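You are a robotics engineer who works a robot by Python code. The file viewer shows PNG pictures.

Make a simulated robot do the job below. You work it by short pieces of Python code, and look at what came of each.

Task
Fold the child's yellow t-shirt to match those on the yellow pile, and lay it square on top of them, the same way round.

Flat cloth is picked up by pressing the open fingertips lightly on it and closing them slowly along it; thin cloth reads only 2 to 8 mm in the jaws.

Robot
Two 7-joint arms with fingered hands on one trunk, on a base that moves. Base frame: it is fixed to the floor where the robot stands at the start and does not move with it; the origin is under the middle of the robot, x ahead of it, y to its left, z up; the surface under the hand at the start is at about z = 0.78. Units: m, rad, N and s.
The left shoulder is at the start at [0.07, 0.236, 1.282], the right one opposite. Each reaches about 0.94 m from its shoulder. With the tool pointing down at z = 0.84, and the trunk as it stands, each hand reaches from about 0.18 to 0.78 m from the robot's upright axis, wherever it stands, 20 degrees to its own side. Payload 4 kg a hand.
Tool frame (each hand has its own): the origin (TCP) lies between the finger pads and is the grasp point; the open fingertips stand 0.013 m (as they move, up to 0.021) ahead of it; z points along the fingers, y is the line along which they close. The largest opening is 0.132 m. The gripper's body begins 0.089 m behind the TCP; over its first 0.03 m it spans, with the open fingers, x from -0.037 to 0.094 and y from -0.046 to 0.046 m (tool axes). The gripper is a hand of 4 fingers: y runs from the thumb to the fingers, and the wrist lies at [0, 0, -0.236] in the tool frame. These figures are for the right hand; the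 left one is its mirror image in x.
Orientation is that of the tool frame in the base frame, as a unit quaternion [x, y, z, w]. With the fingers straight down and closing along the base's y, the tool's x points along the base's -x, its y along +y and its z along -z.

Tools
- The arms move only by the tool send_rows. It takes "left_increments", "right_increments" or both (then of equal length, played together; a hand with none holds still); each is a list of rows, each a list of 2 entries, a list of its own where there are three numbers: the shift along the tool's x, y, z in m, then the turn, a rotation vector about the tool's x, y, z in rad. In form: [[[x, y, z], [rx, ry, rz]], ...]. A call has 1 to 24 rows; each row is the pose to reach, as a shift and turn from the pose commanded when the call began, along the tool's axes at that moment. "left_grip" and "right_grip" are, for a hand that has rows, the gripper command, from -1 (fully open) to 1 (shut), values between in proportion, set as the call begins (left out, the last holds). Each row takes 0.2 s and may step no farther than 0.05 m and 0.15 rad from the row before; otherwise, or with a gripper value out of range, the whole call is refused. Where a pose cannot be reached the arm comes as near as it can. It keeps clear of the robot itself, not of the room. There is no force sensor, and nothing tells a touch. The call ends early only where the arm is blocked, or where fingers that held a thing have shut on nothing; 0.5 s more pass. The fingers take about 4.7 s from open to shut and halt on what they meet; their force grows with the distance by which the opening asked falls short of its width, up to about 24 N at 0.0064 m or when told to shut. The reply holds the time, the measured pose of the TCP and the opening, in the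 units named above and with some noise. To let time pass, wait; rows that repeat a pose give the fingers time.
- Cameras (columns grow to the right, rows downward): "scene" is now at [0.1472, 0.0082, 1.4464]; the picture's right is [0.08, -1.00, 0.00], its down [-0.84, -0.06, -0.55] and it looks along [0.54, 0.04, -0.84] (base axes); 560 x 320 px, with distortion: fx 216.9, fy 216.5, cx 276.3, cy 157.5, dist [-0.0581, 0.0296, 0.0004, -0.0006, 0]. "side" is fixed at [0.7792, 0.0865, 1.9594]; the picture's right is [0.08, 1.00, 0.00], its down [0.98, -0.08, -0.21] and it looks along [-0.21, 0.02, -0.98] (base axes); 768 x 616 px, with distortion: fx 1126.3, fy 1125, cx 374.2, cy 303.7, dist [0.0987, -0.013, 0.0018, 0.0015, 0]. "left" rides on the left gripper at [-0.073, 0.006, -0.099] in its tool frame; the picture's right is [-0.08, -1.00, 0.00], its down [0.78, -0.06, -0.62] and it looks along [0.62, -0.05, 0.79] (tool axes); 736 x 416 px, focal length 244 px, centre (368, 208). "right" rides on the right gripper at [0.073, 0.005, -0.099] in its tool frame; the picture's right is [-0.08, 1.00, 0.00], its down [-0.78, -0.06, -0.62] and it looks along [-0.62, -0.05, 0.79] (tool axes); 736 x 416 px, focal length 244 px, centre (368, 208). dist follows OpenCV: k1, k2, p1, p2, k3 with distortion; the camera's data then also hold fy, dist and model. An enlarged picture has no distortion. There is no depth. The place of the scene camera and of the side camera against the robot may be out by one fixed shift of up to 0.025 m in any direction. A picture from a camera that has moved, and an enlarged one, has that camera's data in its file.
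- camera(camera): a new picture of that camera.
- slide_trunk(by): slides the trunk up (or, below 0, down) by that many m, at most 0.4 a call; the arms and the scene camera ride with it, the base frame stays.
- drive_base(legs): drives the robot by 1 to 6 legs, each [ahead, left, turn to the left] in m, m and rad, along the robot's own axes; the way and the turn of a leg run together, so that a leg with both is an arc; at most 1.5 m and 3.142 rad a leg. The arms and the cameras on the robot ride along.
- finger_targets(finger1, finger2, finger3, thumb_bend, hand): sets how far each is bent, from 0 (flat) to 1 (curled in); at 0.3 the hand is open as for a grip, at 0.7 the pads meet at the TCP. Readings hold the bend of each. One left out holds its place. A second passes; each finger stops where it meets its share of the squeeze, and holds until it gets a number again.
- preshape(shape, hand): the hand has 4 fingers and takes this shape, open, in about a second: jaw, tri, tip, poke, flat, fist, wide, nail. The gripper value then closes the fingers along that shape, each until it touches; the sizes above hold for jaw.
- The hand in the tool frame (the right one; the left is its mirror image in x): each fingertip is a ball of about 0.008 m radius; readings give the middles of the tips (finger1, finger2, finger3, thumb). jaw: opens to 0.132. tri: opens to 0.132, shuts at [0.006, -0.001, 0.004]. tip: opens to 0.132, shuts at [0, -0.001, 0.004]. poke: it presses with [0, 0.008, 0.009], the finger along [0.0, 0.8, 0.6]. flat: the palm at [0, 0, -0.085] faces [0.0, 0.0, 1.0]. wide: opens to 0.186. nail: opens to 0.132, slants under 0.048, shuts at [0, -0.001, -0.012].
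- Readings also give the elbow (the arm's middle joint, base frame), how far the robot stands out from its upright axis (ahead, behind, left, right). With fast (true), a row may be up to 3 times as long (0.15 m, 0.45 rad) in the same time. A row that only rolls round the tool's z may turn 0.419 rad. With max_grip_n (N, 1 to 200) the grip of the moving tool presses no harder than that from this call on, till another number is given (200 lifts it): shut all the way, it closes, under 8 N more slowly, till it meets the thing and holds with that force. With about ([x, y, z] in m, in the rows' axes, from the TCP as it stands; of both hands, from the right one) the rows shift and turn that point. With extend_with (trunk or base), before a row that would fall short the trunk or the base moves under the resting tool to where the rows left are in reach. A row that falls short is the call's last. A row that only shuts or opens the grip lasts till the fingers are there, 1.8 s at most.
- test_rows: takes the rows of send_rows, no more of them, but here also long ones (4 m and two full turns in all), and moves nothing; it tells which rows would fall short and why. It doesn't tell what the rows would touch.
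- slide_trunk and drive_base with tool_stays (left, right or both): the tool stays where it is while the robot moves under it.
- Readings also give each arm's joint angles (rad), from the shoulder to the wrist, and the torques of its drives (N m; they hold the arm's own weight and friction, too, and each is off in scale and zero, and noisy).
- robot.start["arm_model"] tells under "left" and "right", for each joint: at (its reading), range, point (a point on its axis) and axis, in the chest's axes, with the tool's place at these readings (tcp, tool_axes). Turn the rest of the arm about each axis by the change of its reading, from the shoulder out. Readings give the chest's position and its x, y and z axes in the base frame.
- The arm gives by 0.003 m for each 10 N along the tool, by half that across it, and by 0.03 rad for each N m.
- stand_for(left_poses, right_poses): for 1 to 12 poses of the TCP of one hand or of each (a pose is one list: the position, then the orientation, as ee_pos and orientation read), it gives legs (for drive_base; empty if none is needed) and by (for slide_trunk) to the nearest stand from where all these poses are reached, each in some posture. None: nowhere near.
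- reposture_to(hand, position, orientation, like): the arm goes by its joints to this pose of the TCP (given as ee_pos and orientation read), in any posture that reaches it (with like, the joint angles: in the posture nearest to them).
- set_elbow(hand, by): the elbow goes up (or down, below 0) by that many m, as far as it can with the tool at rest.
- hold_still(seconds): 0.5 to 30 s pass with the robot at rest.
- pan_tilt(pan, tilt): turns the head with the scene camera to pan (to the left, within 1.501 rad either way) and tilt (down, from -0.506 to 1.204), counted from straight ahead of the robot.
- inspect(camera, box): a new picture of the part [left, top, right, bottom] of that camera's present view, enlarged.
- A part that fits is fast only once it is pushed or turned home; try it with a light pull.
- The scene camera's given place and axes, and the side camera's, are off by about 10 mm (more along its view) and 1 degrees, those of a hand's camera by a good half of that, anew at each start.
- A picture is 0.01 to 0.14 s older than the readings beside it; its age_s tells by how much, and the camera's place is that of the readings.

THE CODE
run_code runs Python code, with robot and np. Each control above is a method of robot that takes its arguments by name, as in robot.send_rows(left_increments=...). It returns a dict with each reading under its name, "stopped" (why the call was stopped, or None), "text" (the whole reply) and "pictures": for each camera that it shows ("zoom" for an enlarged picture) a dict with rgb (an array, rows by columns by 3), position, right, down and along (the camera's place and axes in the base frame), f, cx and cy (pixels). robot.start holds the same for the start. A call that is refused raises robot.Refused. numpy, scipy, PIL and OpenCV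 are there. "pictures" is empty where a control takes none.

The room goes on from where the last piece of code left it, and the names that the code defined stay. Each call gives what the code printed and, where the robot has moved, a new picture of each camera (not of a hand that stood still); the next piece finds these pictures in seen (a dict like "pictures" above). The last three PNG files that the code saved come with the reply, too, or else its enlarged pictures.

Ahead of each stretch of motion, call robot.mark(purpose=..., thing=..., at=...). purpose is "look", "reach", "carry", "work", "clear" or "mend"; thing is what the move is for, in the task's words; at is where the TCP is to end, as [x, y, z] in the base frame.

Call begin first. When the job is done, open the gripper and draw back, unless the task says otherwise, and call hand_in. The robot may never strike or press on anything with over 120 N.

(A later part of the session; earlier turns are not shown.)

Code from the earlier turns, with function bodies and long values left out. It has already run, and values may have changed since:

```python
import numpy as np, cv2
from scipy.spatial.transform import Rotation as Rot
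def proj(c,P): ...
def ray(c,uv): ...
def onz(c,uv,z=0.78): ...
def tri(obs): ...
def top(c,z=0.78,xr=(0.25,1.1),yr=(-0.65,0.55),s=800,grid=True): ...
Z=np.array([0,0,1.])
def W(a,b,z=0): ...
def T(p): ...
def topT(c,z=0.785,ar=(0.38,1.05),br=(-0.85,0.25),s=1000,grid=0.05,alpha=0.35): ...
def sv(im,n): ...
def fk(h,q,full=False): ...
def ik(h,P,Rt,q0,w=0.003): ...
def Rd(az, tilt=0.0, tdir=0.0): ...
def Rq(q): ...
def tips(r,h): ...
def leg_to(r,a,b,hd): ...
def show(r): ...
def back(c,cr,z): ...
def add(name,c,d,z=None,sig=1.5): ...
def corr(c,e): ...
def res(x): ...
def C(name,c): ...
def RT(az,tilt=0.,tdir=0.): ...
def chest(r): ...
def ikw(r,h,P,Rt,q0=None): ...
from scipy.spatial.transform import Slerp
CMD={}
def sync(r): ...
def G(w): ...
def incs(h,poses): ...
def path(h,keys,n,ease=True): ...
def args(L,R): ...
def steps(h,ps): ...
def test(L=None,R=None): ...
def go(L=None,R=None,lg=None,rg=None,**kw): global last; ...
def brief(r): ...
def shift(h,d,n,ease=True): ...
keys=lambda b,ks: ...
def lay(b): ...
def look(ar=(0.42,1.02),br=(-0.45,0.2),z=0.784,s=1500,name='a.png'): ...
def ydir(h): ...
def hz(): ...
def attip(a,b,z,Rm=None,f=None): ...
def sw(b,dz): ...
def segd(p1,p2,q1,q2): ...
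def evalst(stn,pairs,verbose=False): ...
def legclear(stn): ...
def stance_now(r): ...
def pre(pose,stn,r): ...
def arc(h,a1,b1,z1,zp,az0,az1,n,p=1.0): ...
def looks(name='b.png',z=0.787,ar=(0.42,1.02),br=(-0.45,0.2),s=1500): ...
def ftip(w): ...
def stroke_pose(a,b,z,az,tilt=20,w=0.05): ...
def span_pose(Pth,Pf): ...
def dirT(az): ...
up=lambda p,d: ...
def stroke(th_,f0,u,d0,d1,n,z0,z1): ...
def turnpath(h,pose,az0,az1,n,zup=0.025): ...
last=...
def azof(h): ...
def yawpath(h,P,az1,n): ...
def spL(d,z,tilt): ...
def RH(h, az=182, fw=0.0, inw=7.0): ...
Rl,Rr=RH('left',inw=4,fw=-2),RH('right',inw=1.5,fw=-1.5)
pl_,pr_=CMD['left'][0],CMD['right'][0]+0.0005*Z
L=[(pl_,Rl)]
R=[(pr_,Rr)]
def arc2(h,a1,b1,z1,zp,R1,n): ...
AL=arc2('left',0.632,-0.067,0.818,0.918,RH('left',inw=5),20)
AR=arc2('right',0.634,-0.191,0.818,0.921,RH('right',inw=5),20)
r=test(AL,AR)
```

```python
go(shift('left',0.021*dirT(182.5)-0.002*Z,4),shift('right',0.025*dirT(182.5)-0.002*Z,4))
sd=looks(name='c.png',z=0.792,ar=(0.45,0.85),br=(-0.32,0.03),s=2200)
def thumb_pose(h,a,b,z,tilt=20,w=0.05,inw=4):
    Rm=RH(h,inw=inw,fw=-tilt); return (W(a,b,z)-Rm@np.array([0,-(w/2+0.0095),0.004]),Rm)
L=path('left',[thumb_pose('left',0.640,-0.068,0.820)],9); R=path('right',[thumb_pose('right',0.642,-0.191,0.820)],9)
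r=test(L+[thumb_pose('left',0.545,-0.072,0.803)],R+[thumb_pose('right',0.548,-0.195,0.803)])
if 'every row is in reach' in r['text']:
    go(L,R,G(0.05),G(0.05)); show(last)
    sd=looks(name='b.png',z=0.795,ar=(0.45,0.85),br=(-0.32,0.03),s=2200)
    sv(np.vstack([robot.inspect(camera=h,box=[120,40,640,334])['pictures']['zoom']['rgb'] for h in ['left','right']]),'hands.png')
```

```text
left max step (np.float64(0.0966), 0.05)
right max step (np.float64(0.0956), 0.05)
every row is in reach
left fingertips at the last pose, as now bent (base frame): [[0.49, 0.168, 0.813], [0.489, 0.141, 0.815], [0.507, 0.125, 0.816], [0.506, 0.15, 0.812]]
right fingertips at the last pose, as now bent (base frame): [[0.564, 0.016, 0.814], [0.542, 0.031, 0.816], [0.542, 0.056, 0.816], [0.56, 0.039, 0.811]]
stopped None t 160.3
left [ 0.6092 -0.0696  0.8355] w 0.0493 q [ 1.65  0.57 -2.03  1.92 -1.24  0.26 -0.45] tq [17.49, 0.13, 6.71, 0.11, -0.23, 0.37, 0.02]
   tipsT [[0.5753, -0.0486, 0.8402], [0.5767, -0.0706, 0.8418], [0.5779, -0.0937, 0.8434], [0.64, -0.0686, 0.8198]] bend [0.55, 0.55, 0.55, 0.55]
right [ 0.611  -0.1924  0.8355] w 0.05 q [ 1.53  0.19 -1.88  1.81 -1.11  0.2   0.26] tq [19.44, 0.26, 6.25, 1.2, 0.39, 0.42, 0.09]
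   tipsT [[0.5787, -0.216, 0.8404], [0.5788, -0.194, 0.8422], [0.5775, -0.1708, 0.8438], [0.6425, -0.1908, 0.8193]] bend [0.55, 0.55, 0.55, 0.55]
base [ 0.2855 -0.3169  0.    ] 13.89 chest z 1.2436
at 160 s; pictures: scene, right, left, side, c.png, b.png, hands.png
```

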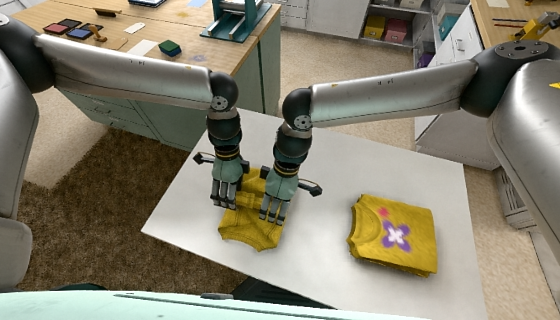

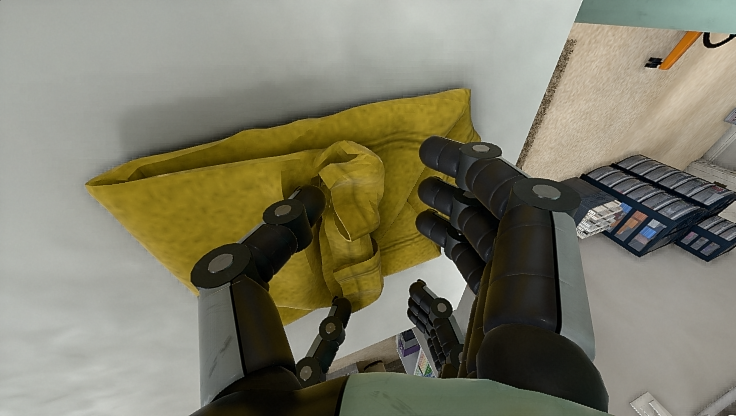

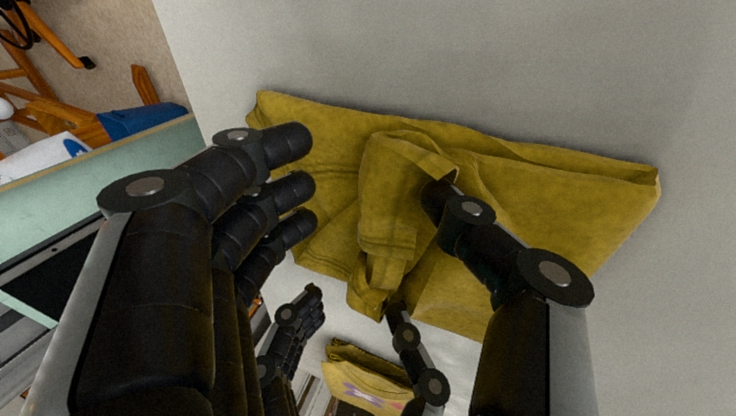

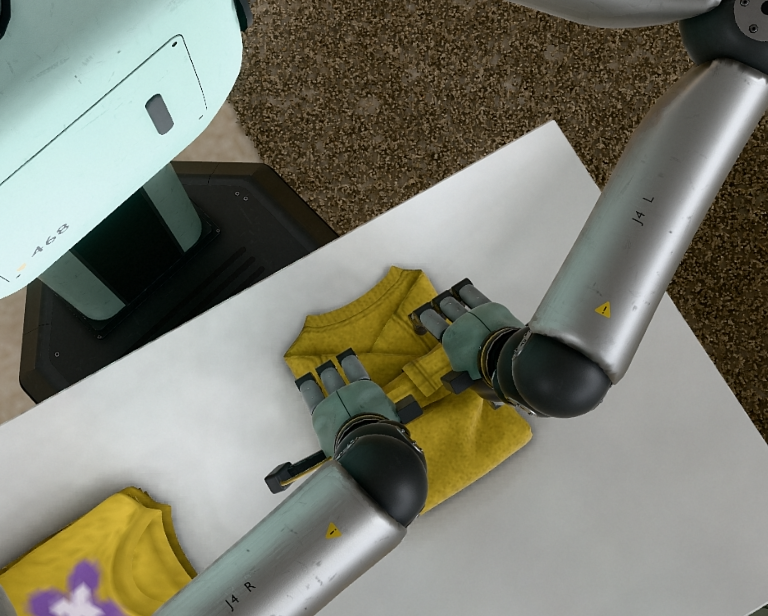

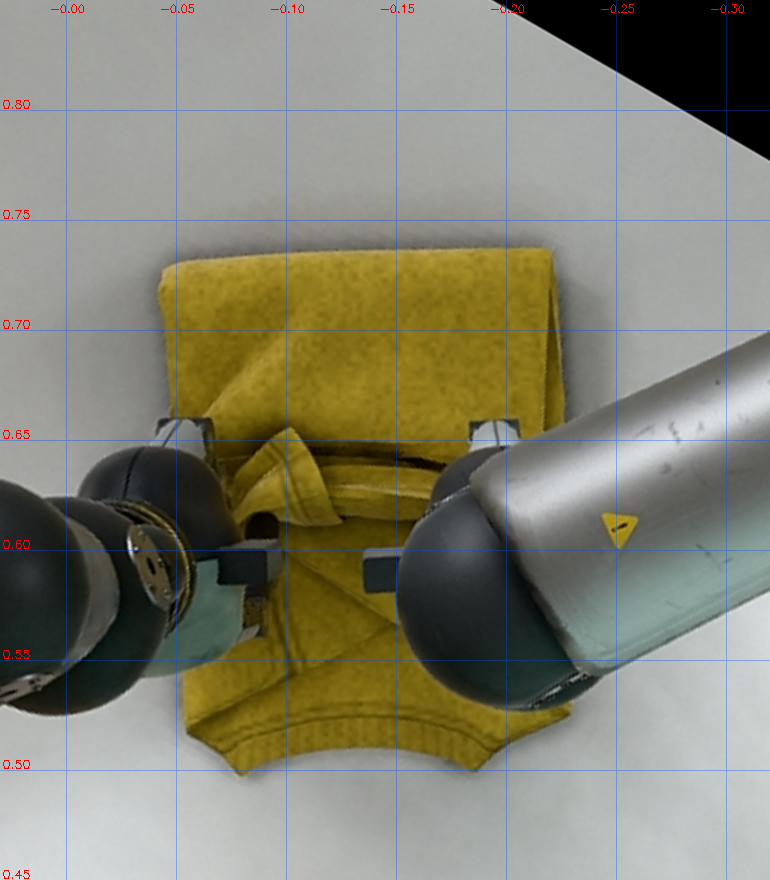

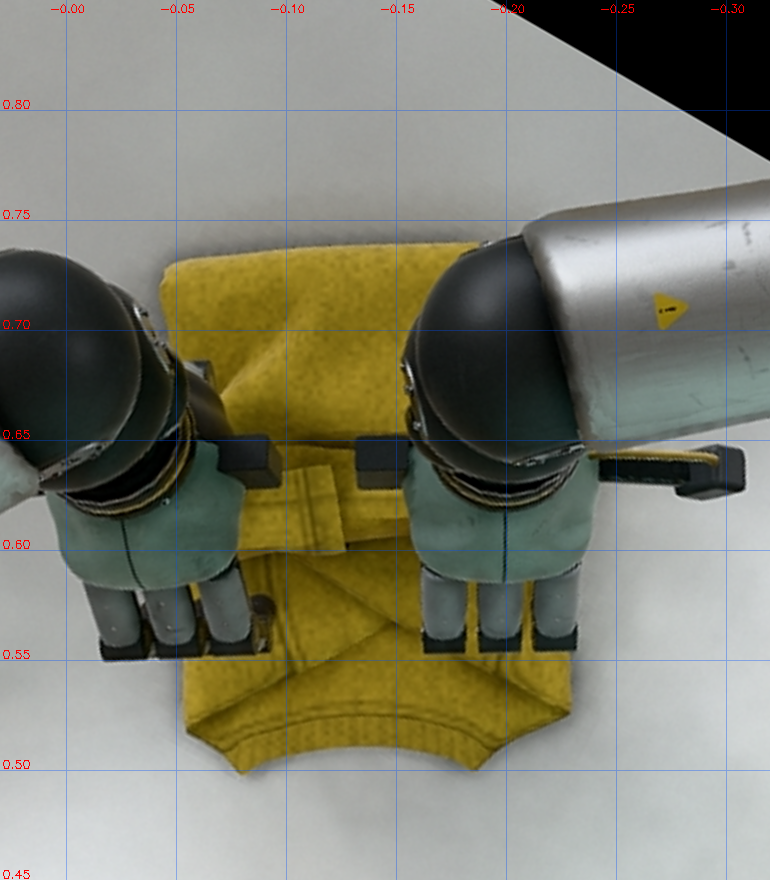

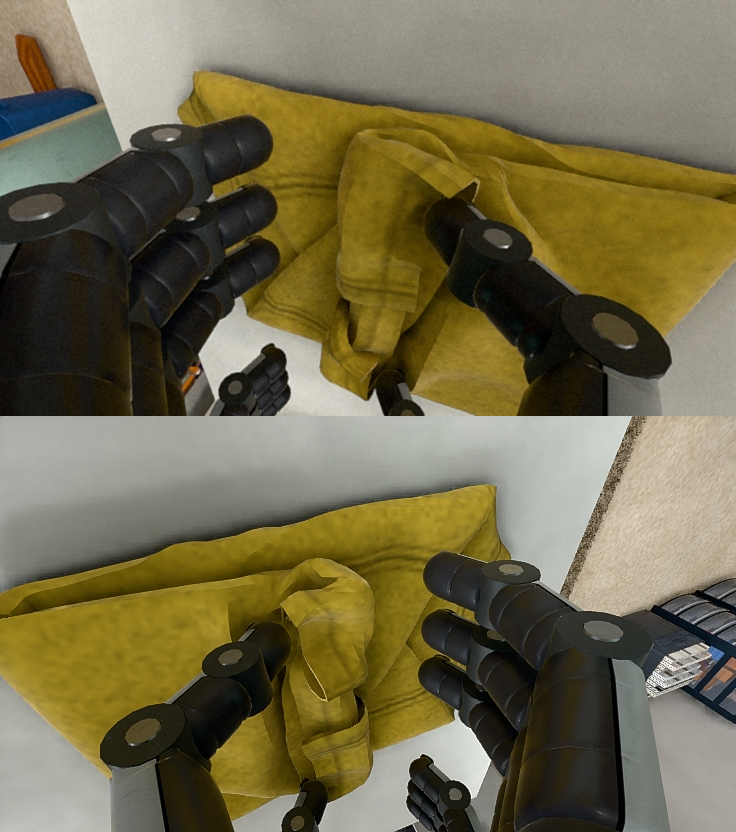

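```python
def span2(h,Pth,Pf,inw=2.5):
    (p,Rm),w=span_pose(Pth,Pf); Rm=Rm@Rot.from_rotvec([0,np.radians(inw)*(1 if h=='left' else -1),0]).as_matrix()
    return (p,Rm),w
tL,fL=W(0.648,-0.070,0.812),W(0.528,-0.075,0.7905); tR,fR=W(0.650,-0.193,0.812),W(0.531,-0.198,0.7912)
(pL,wL),(pR,wR)=span2('left',tL,fL),span2('right',tR,fR)
print(T(pL[1][:,2]),T(pR[1][:,2]),wL)
def blend(h,t0,t1,f1,w0,w1,n):
    out=[]; sl=Slerp([0,1],Rot.from_matrix([CMD[h][1],span2(h,t1,f1)[0][1]]))
    for i in range(1,n+1):
        u=i/n; w=w0+(w1-w0)*min(1,u*1.1); Rm=sl(u).as_matrix(); t=t0+(t1-t0)*u
        out.append((t-Rm@np.array([0,-(w/2+0.0095),0.004]),Rm))
    return out
L=blend('left',W(0.640,-0.068,0.820),tL,fL,0.05,wL,11); R=blend('right',W(0.642,-0.191,0.820),tR,fR,0.05,wR,11)
def tstroke(h,t0,f,d0,d1,z0,z1,n):
    u=f-t0; u[2]=0; u/=np.linalg.norm(u); out=[]
    for i in range(1,n+1):
        s=i/n; t=t0+u*(d0+(d1-d0)*s); t[2]=z0+(z1-z0)*s; p,w=span2(h,t,f); out.append(p)
    return out,w
r=test(L+tstroke('left',tL,fL,0,0.08,0.812,0.805,8)[0],R+tstroke('right',tR,fR,0,0.08,0.812,0.805,8)[0])
robot.mark(purpose='work',thing="yellow t-shirt (stroke the hem out flat)",at=W(0.55,-0.197,0.803).tolist())
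if 'every row is in reach' in r['text']:
    go(L,R,G(wL),G(wR)); show(last)
    sv(np.vstack([robot.inspect(camera=h,box=[120,40,640,334])['pictures']['zoom']['rgb'] for h in ['left','right']]),'hands.png')
```

```text
[ 0.17770584 -0.03625282 -0.98341566] [ 0.16988586  0.05079594 -0.98415373] 0.10451331894510525
left max step (np.float64(0.0052), 0.049)
right max step (np.float64(0.0052), 0.049)
every row is in reach
left fingertips at the last pose, as now bent (base frame): [[0.491, 0.165, 0.785], [0.501, 0.144, 0.786], [0.511, 0.124, 0.787], [0.557, 0.173, 0.809]]
right fingertips at the last pose, as now bent (base frame): [[0.565, 0.014, 0.786], [0.554, 0.034, 0.787], [0.543, 0.055, 0.787], [0.611, 0.063, 0.81]]
stopped None t 163.1
left [ 0.5854 -0.0727  0.8068] w 0.1043 q [ 1.58  0.73 -2.12  2.36 -1.08 -0.53 -0.26] tq [13.4, 0.17, 5.0, 1.01, 0.44, -0.22, 0.05]
   tipsT [[0.5266, -0.0519, 0.791], [0.5268, -0.0754, 0.7905], [0.5285, -0.0987, 0.7915], [0.6479, -0.0703, 0.8138]] bend [0.39, 0.39, 0.39, 0.39]
right [ 0.5881 -0.196   0.808 ] w 0.1026 q [ 1.59 -0.1  -2.02  2.04 -1.24 -0.33  0.75] tq [14.49, 1.31, 4.47, 1.64, -0.8, -0.06, 0.09]
   tipsT [[0.5306, -0.2208, 0.7927], [0.5313, -0.1977, 0.7923], [0.5297, -0.175, 0.7928], [0.6485, -0.1936, 0.8142]] bend [0.39, 0.39, 0.39, 0.39]
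base [ 0.2854 -0.3169  0.    ] 13.89 chest z 1.2415
at 163 s; pictures: scene, right, left, side, hands.png
```

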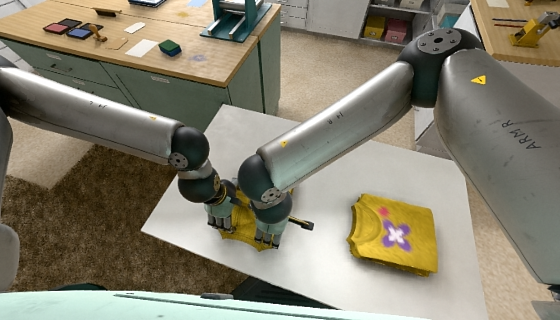

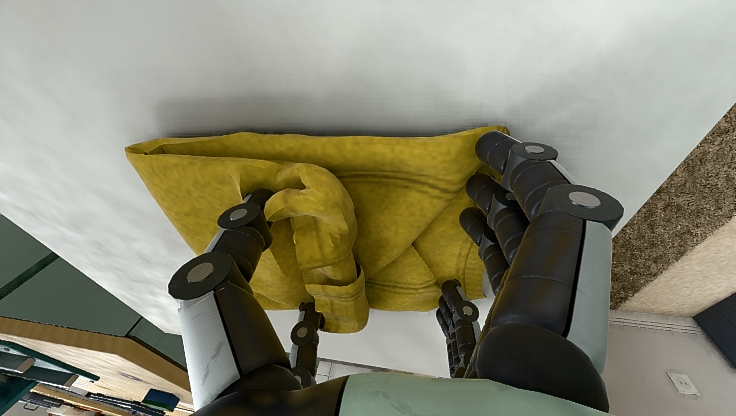

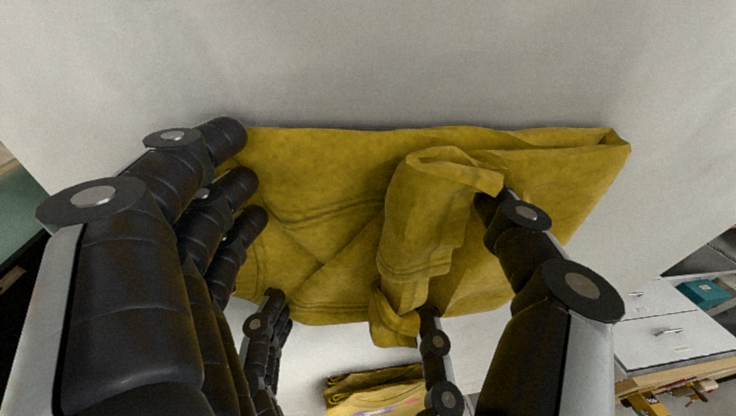

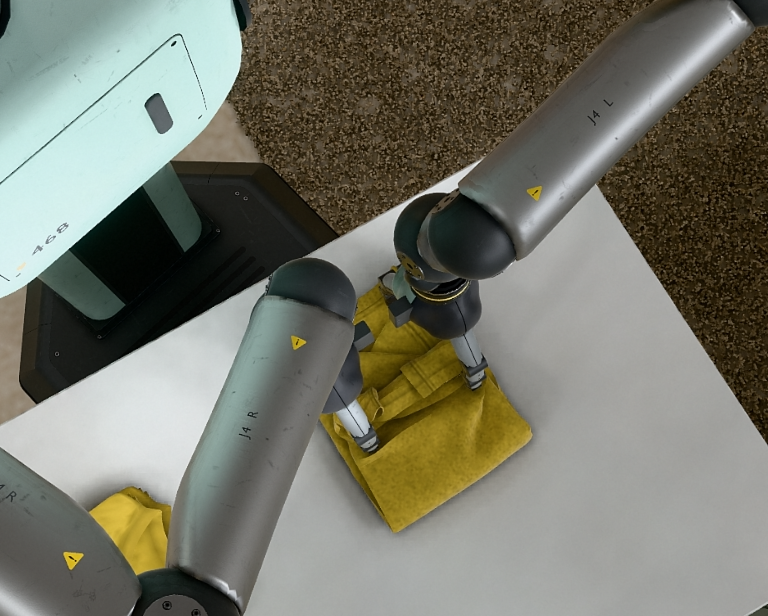

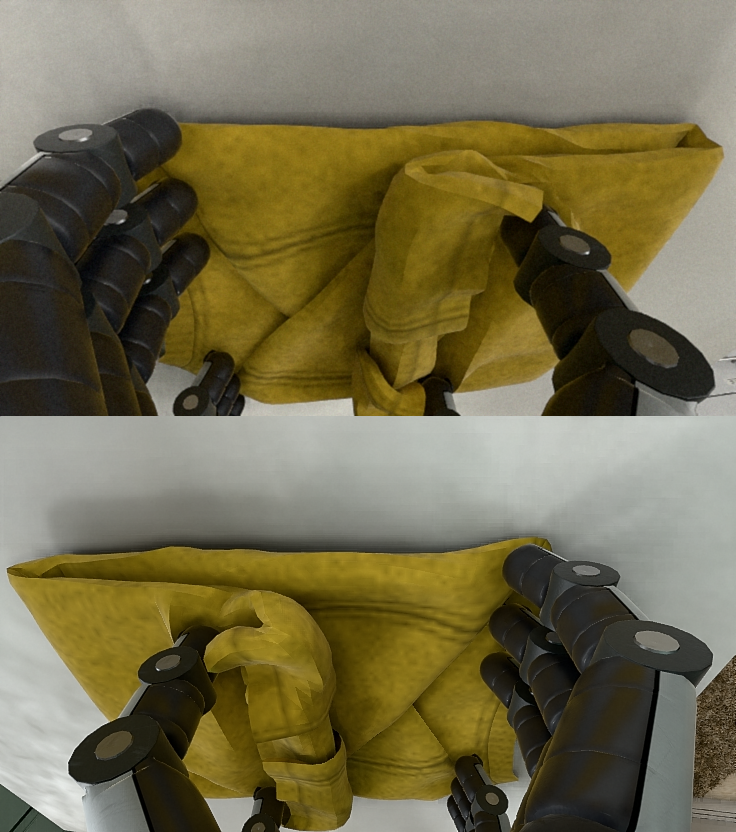

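```python
L,wl=tstroke('left',tL,fL,0,0.055,0.812,0.809,10); R,wr=tstroke('right',tR,fR,0,0.055,0.812,0.809,10)
go(L,R,G(wl+0.006),G(wr+0.006)); show(last)
sv(np.vstack([robot.inspect(camera=h,box=[120,40,640,334])['pictures']['zoom']['rgb'] for h in ['left','right']]),'hands.png')
sd=looks(name='b.png',z=0.795,ar=(0.45,0.85),br=(-0.32,0.03),s=2200)
```

```text
stopped None t 165.7
left [ 0.5577 -0.0744  0.8036] w 0.0333 q [ 1.51  0.76 -2.17  2.48 -1.05 -0.78 -0.23] tq [13.24, 0.88, 5.43, 2.62, 0.2, -0.26, -0.05]
   tipsT [[0.5378, -0.0529, 0.7927], [0.5377, -0.0759, 0.793], [0.5406, -0.0972, 0.7941], [0.5873, -0.0728, 0.809]] bend [0.62, 0.62, 0.63, 0.58]
right [ 0.5613 -0.1971  0.804 ] w 0.0333 q [ 1.62 -0.29 -2.09  2.09 -1.28 -0.4   1.  ] tq [14.8, 1.19, 5.94, 1.18, -0.73, -0.02, 0.11]
   tipsT [[0.5448, -0.2207, 0.7929], [0.5441, -0.1972, 0.7941], [0.5411, -0.1749, 0.7945], [0.5913, -0.1957, 0.809]] bend [0.63, 0.63, 0.62, 0.58]
base [ 0.2854 -0.3169  0.    ] 13.89 chest z 1.2423
at 166 s; pictures: scene, right, left, side, hands.png, b.png
```

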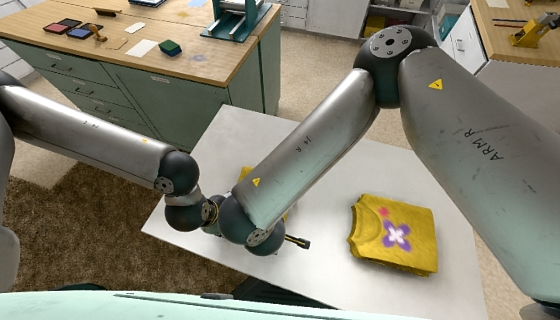

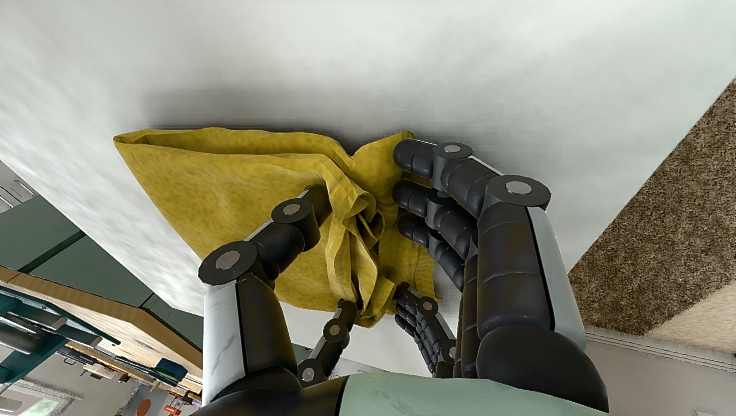

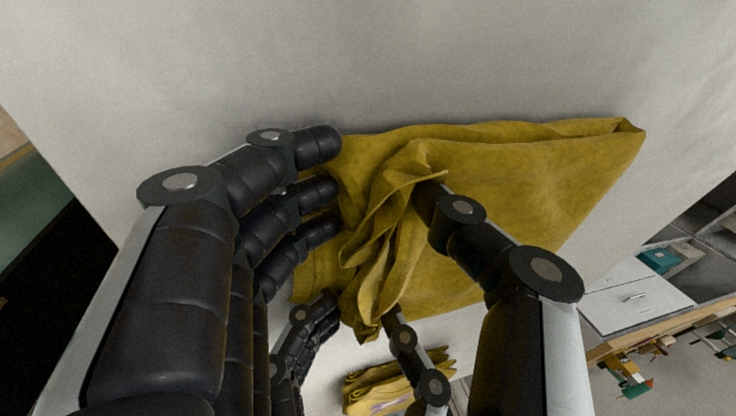

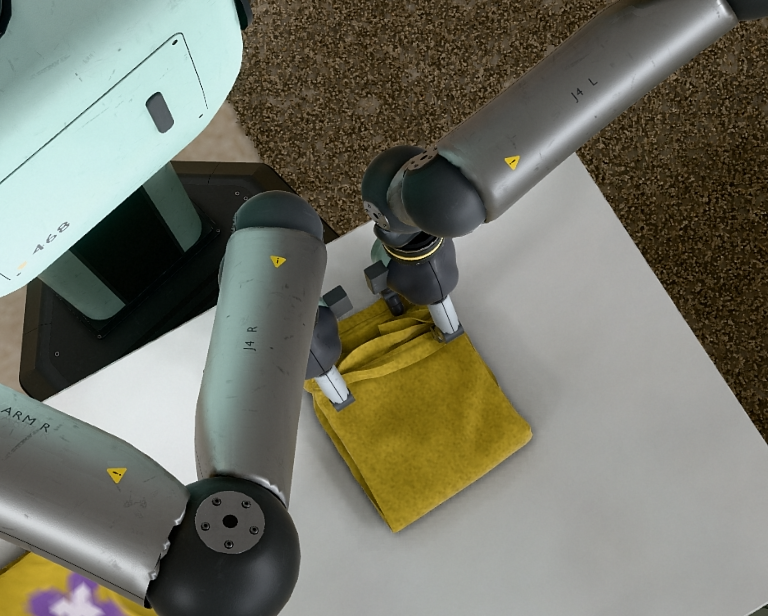

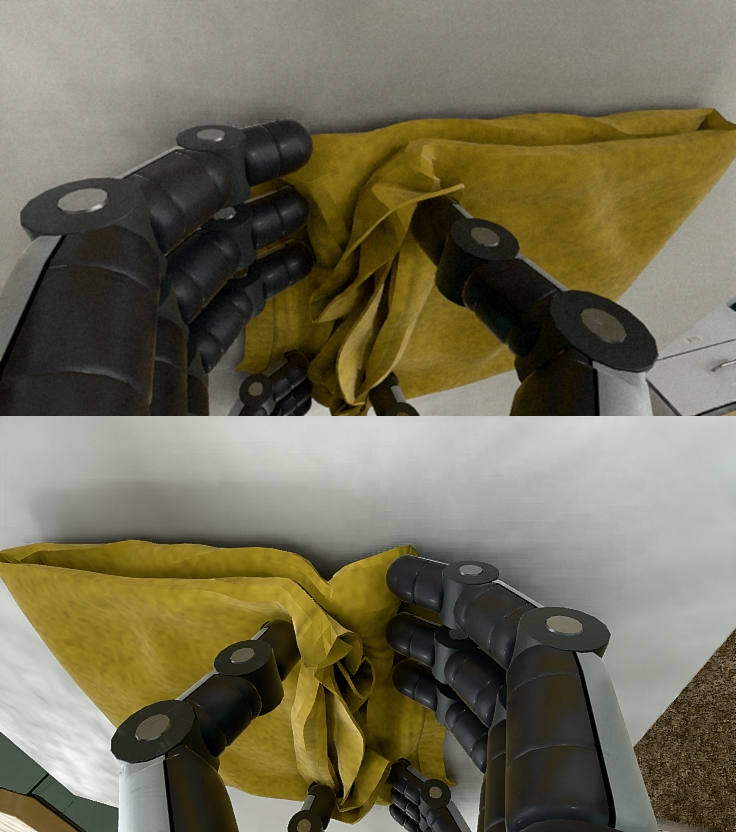

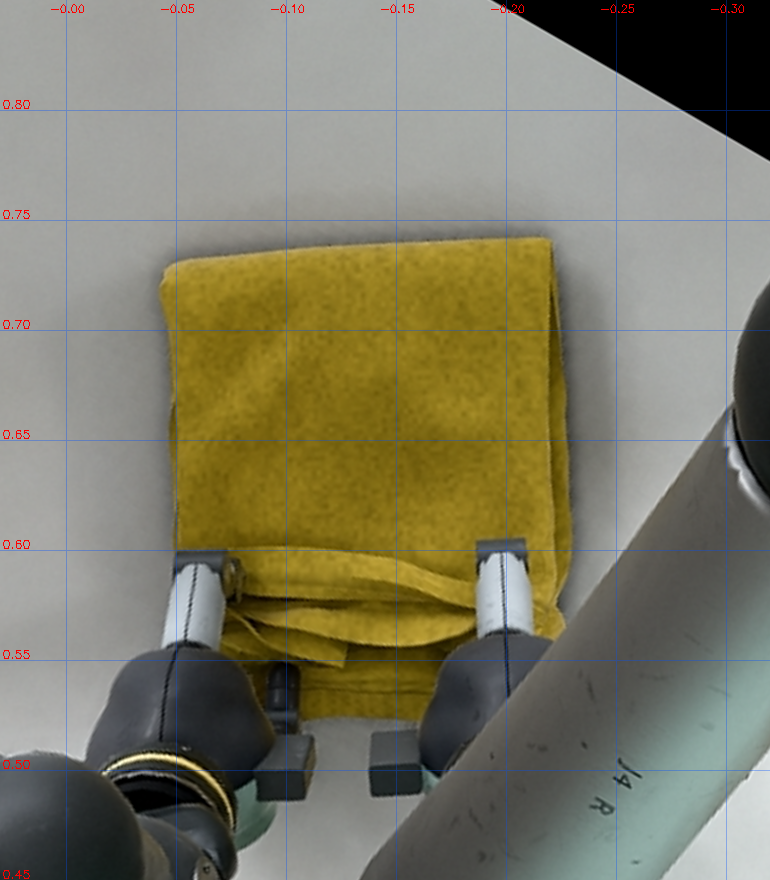

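```python
def seq(h,t0,f0):
    out=[]
    for i in range(1,5):
        s=i/4; t=t0+W(-0.003*s,0,0); f=f0+W(-0.019*s,0,0); out.append(span2(h,t,f)[0])
    R0=out[-1][1]; sl=Slerp([0,1],Rot.from_matrix([R0,RH(h,inw=3,fw=-18)])); t1=t0+W(-0.003,0,0)
    for i,(d,dz) in enumerate([(0.0,0.001),(0.003,0.002),(0.008,0.002),(0.015,0.001),(0.023,0.0),(0.030,-0.002),(0.036,-0.005),(0.039,-0.009)]):
        Rm=sl(min(1,(i+1)/6)).as_matrix(); out.append((t1+d*dirT(182.5)+dz*Z-Rm@np.array([0,-0.0355,0.004]),Rm))
    return out
L=seq('left',W(0.587,-0.0728,0.809),W(0.5385,-0.0755,0.7905)); R=seq('right',W(0.591,-0.1957,0.809),W(0.543,-0.198,0.7915))
r=test(L,R)
if 'every row is in reach' in r['text']:
    go(L,R,G(0.052),G(0.052)); show(last)
    sv(np.vstack([robot.inspect(camera=h,box=[120,40,640,334])['pictures']['zoom']['rgb'] for h in ['left','right']]),'hands.png')
    sd=looks(name='b.png',z=0.795,ar=(0.42,0.82),br=(-0.32,0.03),s=2200)
    zz=look(name='a.png',z=0.792,ar=(0.42,0.82),br=(-0.32,0.03),s=2200)
```

```text
left max step (np.float64(0.0074), 0.099)
right max step (np.float64(0.0074), 0.097)
every row is in reach
left fingertips at the last pose, as now bent (base frame): [[0.468, 0.154, 0.815], [0.478, 0.133, 0.816], [0.49, 0.113, 0.817], [0.522, 0.155, 0.803]]
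right fingertips at the last pose, as now bent (base frame): [[0.544, 0.003, 0.815], [0.535, 0.024, 0.816], [0.523, 0.044, 0.818], [0.577, 0.045, 0.803]]
stopped None t 168.8
left [ 0.5113 -0.0754  0.8151] w 0.0525 q [ 1.59  0.68 -2.09  2.24 -1.18  0.02 -0.26] tq [14.17, 0.86, 5.22, 1.45, -0.05, 0.23, 0.04]
   tipsT [[0.476, -0.0542, 0.8203], [0.4771, -0.0769, 0.8212], [0.4787, -0.0998, 0.8225], [0.5447, -0.0739, 0.8006]] bend [0.54, 0.54, 0.54, 0.54]
right [ 0.5162 -0.1989  0.8155] w 0.0525 q [ 1.52  0.08 -1.96  2.01 -1.03  0.03  0.53] tq [16.03, 0.02, 6.06, 2.58, 0.43, 0.44, 0.09]
   tipsT [[0.4811, -0.2233, 0.8194], [0.4824, -0.2004, 0.8215], [0.4816, -0.1772, 0.8223], [0.5496, -0.1976, 0.8014]] bend [0.54, 0.54, 0.54, 0.54]
base [ 0.2855 -0.3169  0.    ] 13.89 chest z 1.2435
at 169 s; pictures: scene, right, left, side, hands.png, b.png, a.png
```

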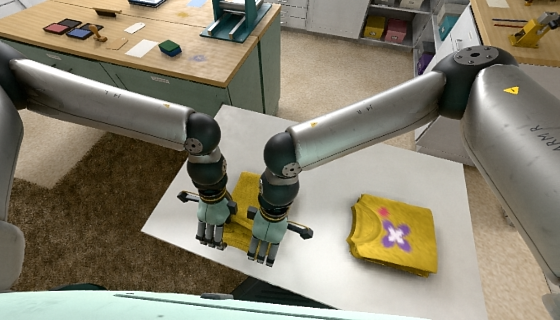

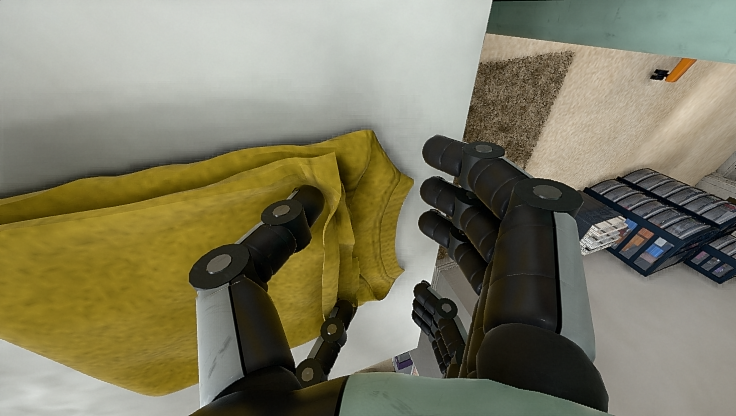

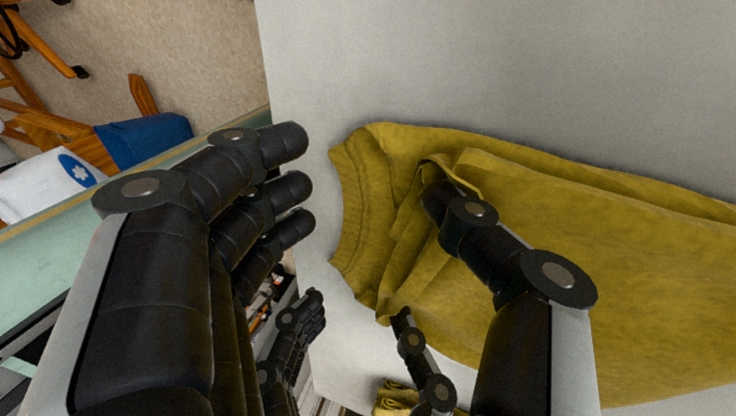

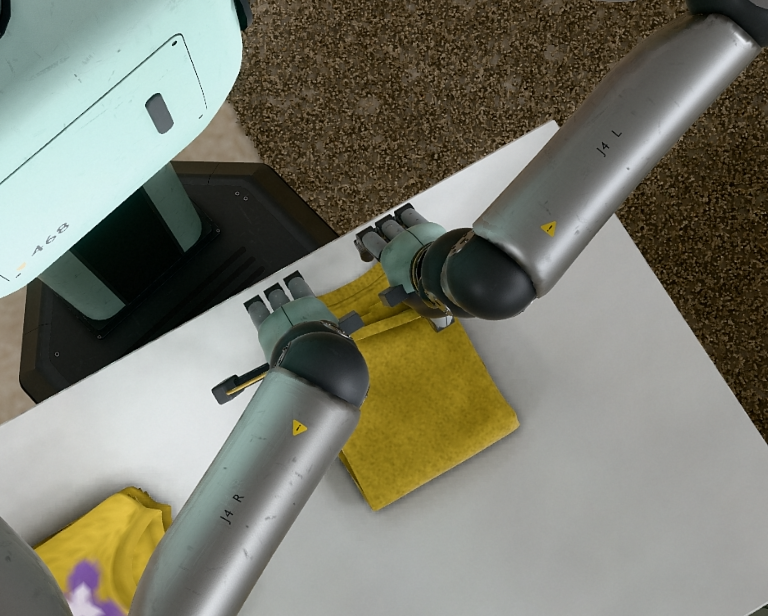

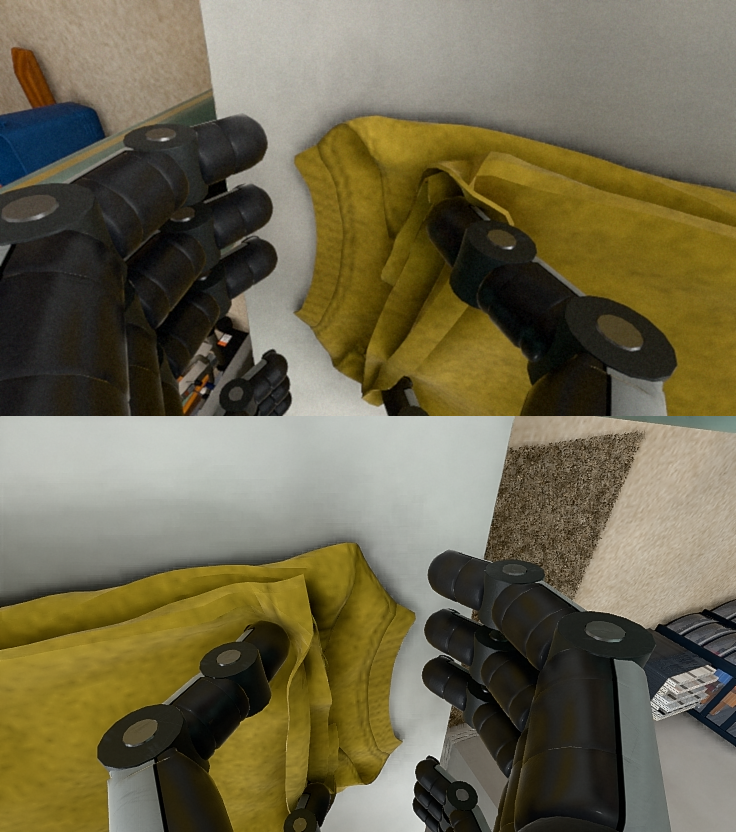

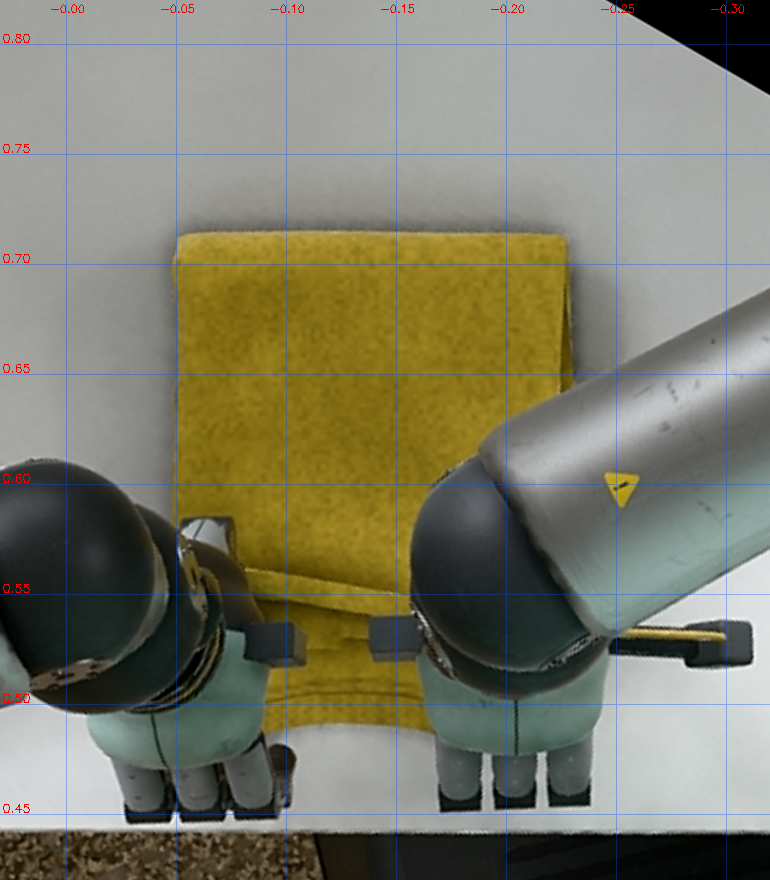

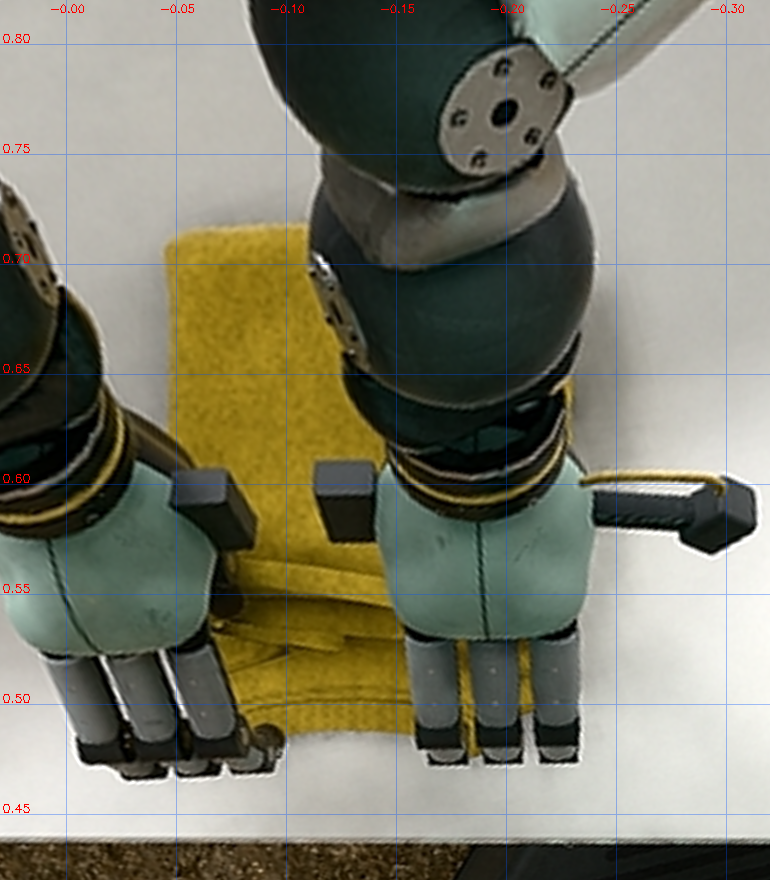

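```python
sv(robot.inspect(camera='left',box=[330,110,530,340])['pictures']['zoom']['rgb'],'a.png')
sv(robot.inspect(camera='right',box=[260,120,440,340])['pictures']['zoom']['rgb'],'b.png')
sv(robot.inspect(camera='side',box=[320,260,480,388])['pictures']['zoom']['rgb'],'c.png')
```

```text
at 169 s; pictures: a.png, b.png, c.png
```

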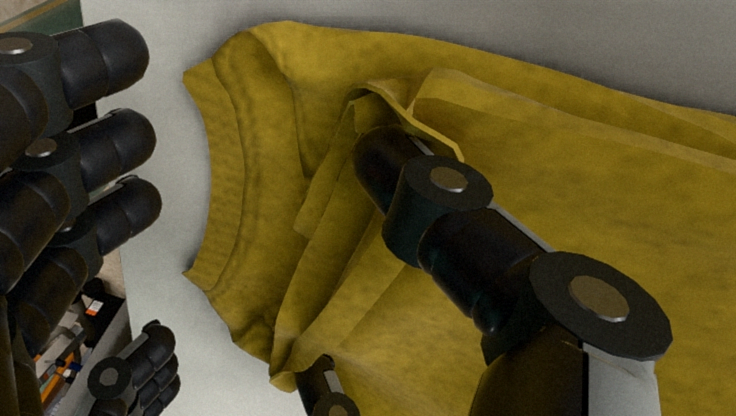

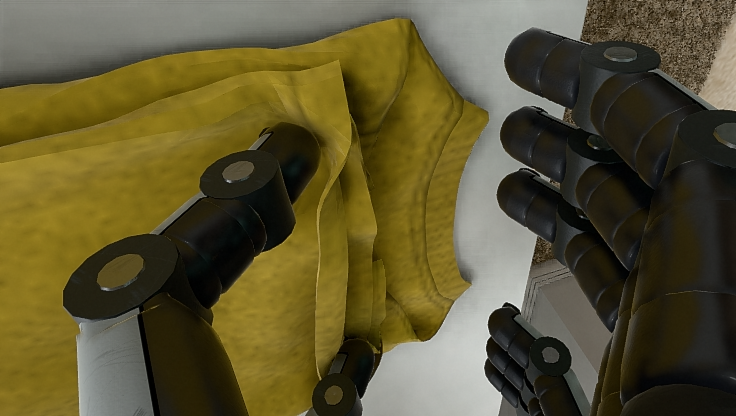

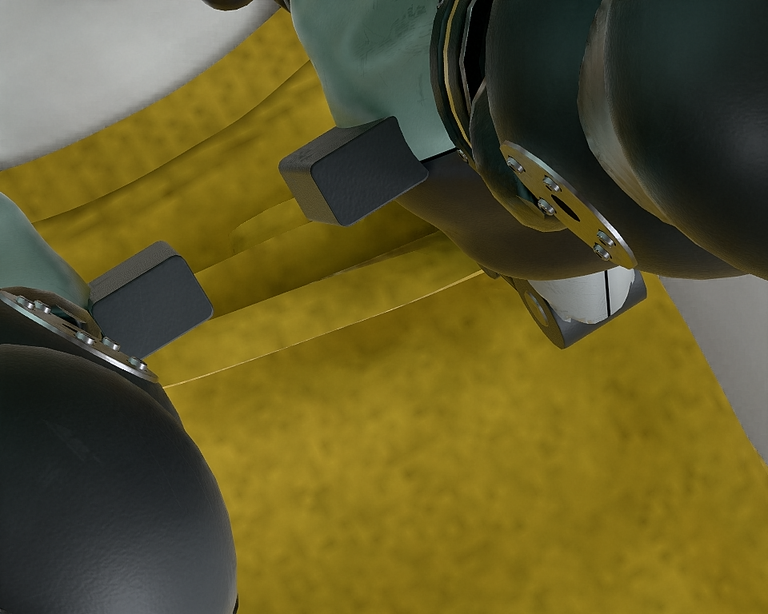

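```python
robot.mark(purpose='work',thing="yellow t-shirt (stroke the hem's rim flat)",at=W(0.505,-0.072,0.815).tolist())
def tp(a,b,z): return thumb_pose('left',a,b,z,18,0.052,3)
L=[tp(*p) for p in [(0.543,-0.075,0.809),(0.545,-0.078,0.819),(0.556,-0.081,0.824),(0.570,-0.083,0.820),(0.578,-0.083,0.810),(0.578,-0.082,0.8035),(0.571,-0.080,0.802),(0.563,-0.078,0.802),(0.554,-0.075,0.8025),(0.546,-0.072,0.8025),(0.540,-0.070,0.801),(0.537,-0.069,0.798)]]
R=[up(CMD['right'],-0.003)]*len(L)
r=test(L,R)
if 'every row is in reach' in r['text']:
    go(L,R); show(last)
    sv(robot.inspect(camera='left',box=[300,100,560,340])['pictures']['zoom']['rgb'],'a.png')
    sd=looks(name='b.png',z=0.795,ar=(0.42,0.82),br=(-0.32,0.03),s=2200)
```

```text
left max step (np.float64(0.0147), 0.0)
right max step (np.float64(0.003), 0.0)
every row is in reach
left fingertips at the last pose, as now bent (base frame): [[0.446, 0.149, 0.818], [0.458, 0.129, 0.818], [0.468, 0.109, 0.82], [0.518, 0.159, 0.799]]
right fingertips at the last pose, as now bent (base frame): [[0.531, -0.003, 0.816], [0.522, 0.018, 0.818], [0.512, 0.039, 0.819], [0.582, 0.048, 0.798]]
stopped None t 171.8
left [ 0.5041 -0.0704  0.8131] w 0.0525 q [ 1.6   0.7  -2.11  2.26 -1.17  0.   -0.26] tq [14.37, 1.12, 5.0, 1.73, -0.58, 0.43, 0.13]
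   tipsT [[0.4688, -0.0491, 0.8182], [0.4699, -0.0719, 0.8191], [0.4715, -0.0948, 0.8204], [0.5376, -0.0689, 0.7987]] bend [0.54, 0.54, 0.54, 0.54]
right [ 0.5168 -0.1989  0.8128] w 0.0525 q [ 1.53  0.07 -1.97  2.01 -1.01  0.03  0.53] tq [16.49, 0.89, 5.45, 2.24, -0.1, 0.51, 0.1]
   tipsT [[0.4818, -0.2234, 0.8166], [0.483, -0.2006, 0.8186], [0.4822, -0.1773, 0.8194], [0.5502, -0.1976, 0.7988]] bend [0.54, 0.54, 0.54, 0.54]
base [ 0.2855 -0.3169  0.    ] 13.89 chest z 1.2423
at 172 s; pictures: scene, left, side, a.png, b.png
```

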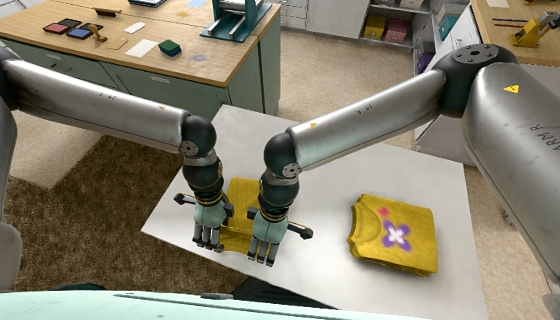

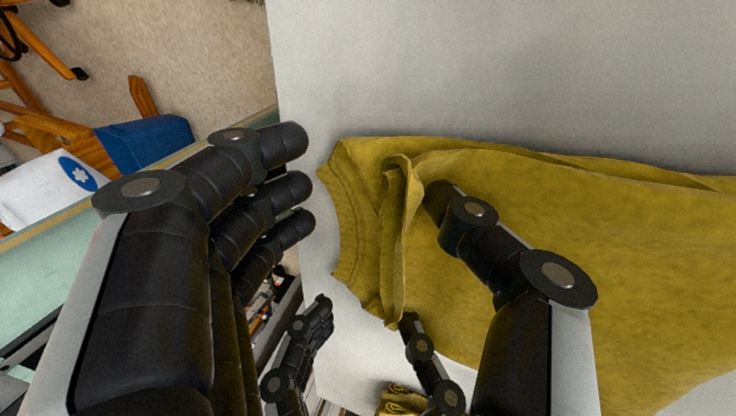

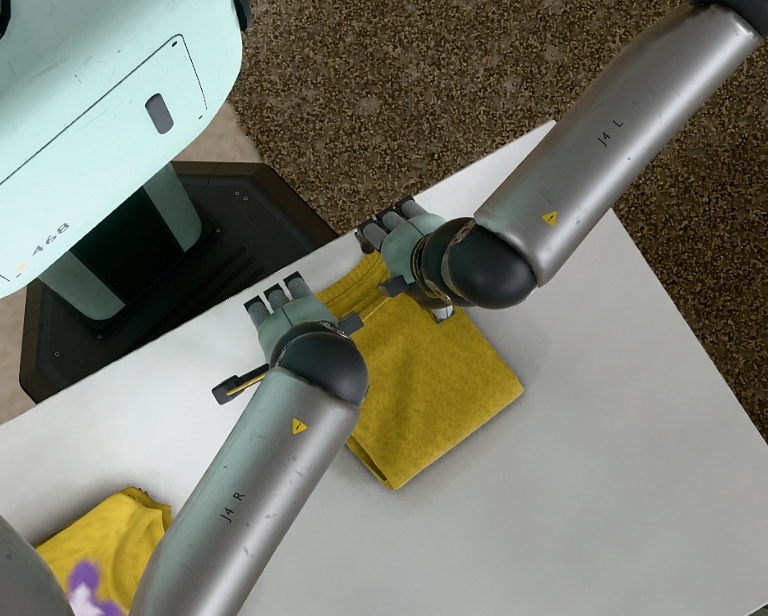

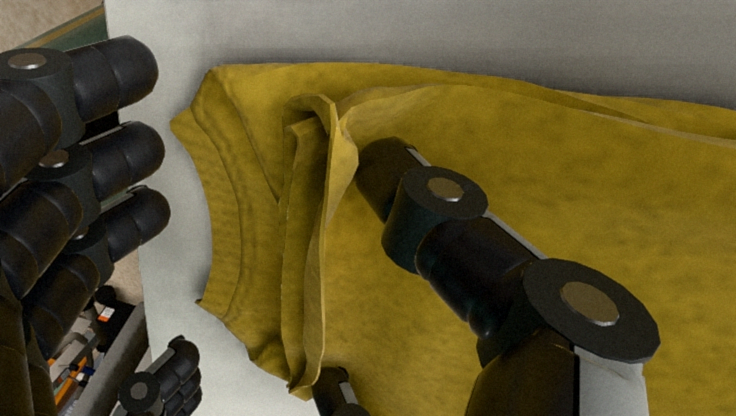

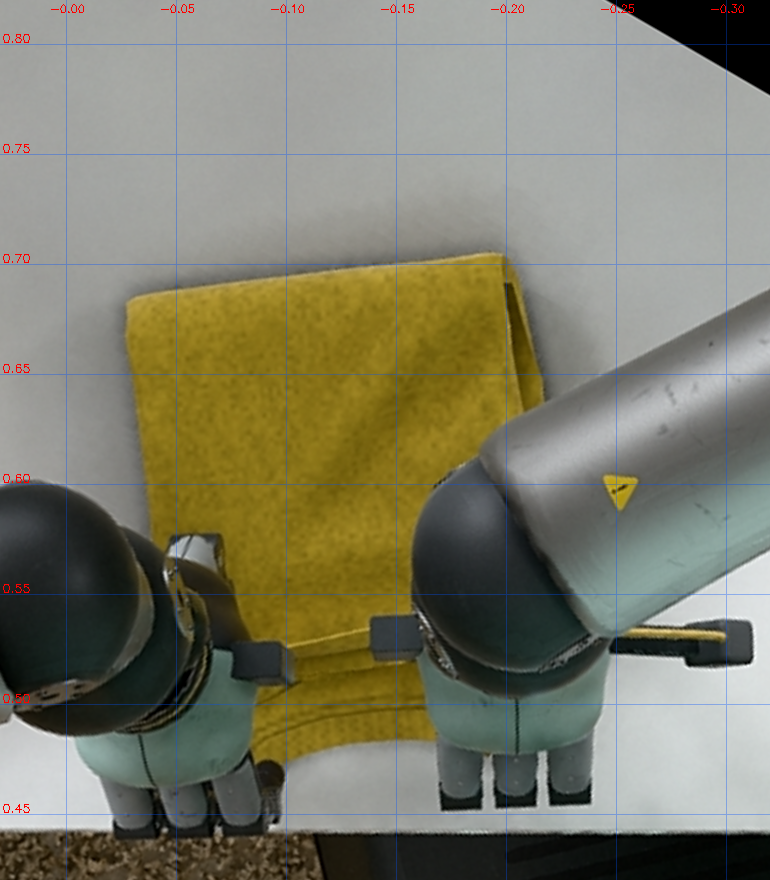

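```python
L=[tp(*p) for p in [(0.535,-0.069,0.804),(0.528,-0.069,0.809),(0.520,-0.069,0.808),(0.516,-0.069,0.802),(0.515,-0.069,0.798),(0.515,-0.069,0.808)]]
R=[CMD['right']]*6
cl_,cr_=CMD['left'],CMD['right']; CMD['left']=L[-1]
L+=path('left',[(W(0.50,-0.05,0.855),RH('left',inw=3,fw=-12)),(W(0.56,0.06,0.89),RT(182,5,0))],10)
R+=path('right',[up(cr_,0.025),(W(0.60,-0.135,0.835),RT(186))],10)
CMD['left']=cl_
r=test(L,R)
if 'every row is in reach' in r['text']:
    go(L,R); show(last)
    sd=looks(name='b.png',z=0.795,ar=(0.42,0.82),br=(-0.32,0.03),s=2200)
    zz=look(name='a.png',z=0.792,ar=(0.42,0.82),br=(-0.32,0.03),s=2200)
```

```text
left max step (np.float64(0.0214), 0.051)
right max step (np.float64(0.0193), 0.048)
every row is in reach
left fingertips at the last pose, as now bent (base frame): [[0.443, 0.291, 0.882], [0.454, 0.271, 0.882], [0.464, 0.25, 0.882], [0.516, 0.302, 0.889]]
right fingertips at the last pose, as now bent (base frame): [[0.583, 0.088, 0.829], [0.572, 0.108, 0.83], [0.561, 0.128, 0.83], [0.633, 0.144, 0.832]]
stopped None t 177.1
left [0.5591 0.0598 0.8891] w 0.0528 q [ 1.88  1.22 -2.1   2.44 -1.29 -0.18 -0.6 ] tq [10.34, -3.71, 6.38, 0.09, 0.03, -0.1, 0.1]
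   tipsT [[0.5245, 0.0814, 0.8817], [0.5253, 0.0586, 0.8813], [0.5264, 0.0357, 0.8815], [0.5956, 0.0616, 0.8889]] bend [0.54, 0.54, 0.54, 0.54]
right [ 0.5989 -0.1349  0.8355] w 0.0528 q [ 1.68 -0.16 -1.97  1.8  -1.14  0.01  0.5 ] tq [17.96, 1.46, 6.05, 0.83, -0.18, 0.02, 0.14]
   tipsT [[0.5662, -0.1621, 0.8295], [0.5651, -0.1391, 0.8308], [0.5624, -0.116, 0.8303], [0.6348, -0.1311, 0.8323]] bend [0.54, 0.54, 0.54, 0.54]
base [ 0.2855 -0.3169  0.    ] 13.89 chest z 1.2429
at 177 s; pictures: scene, right, left, side, b.png, a.png
```

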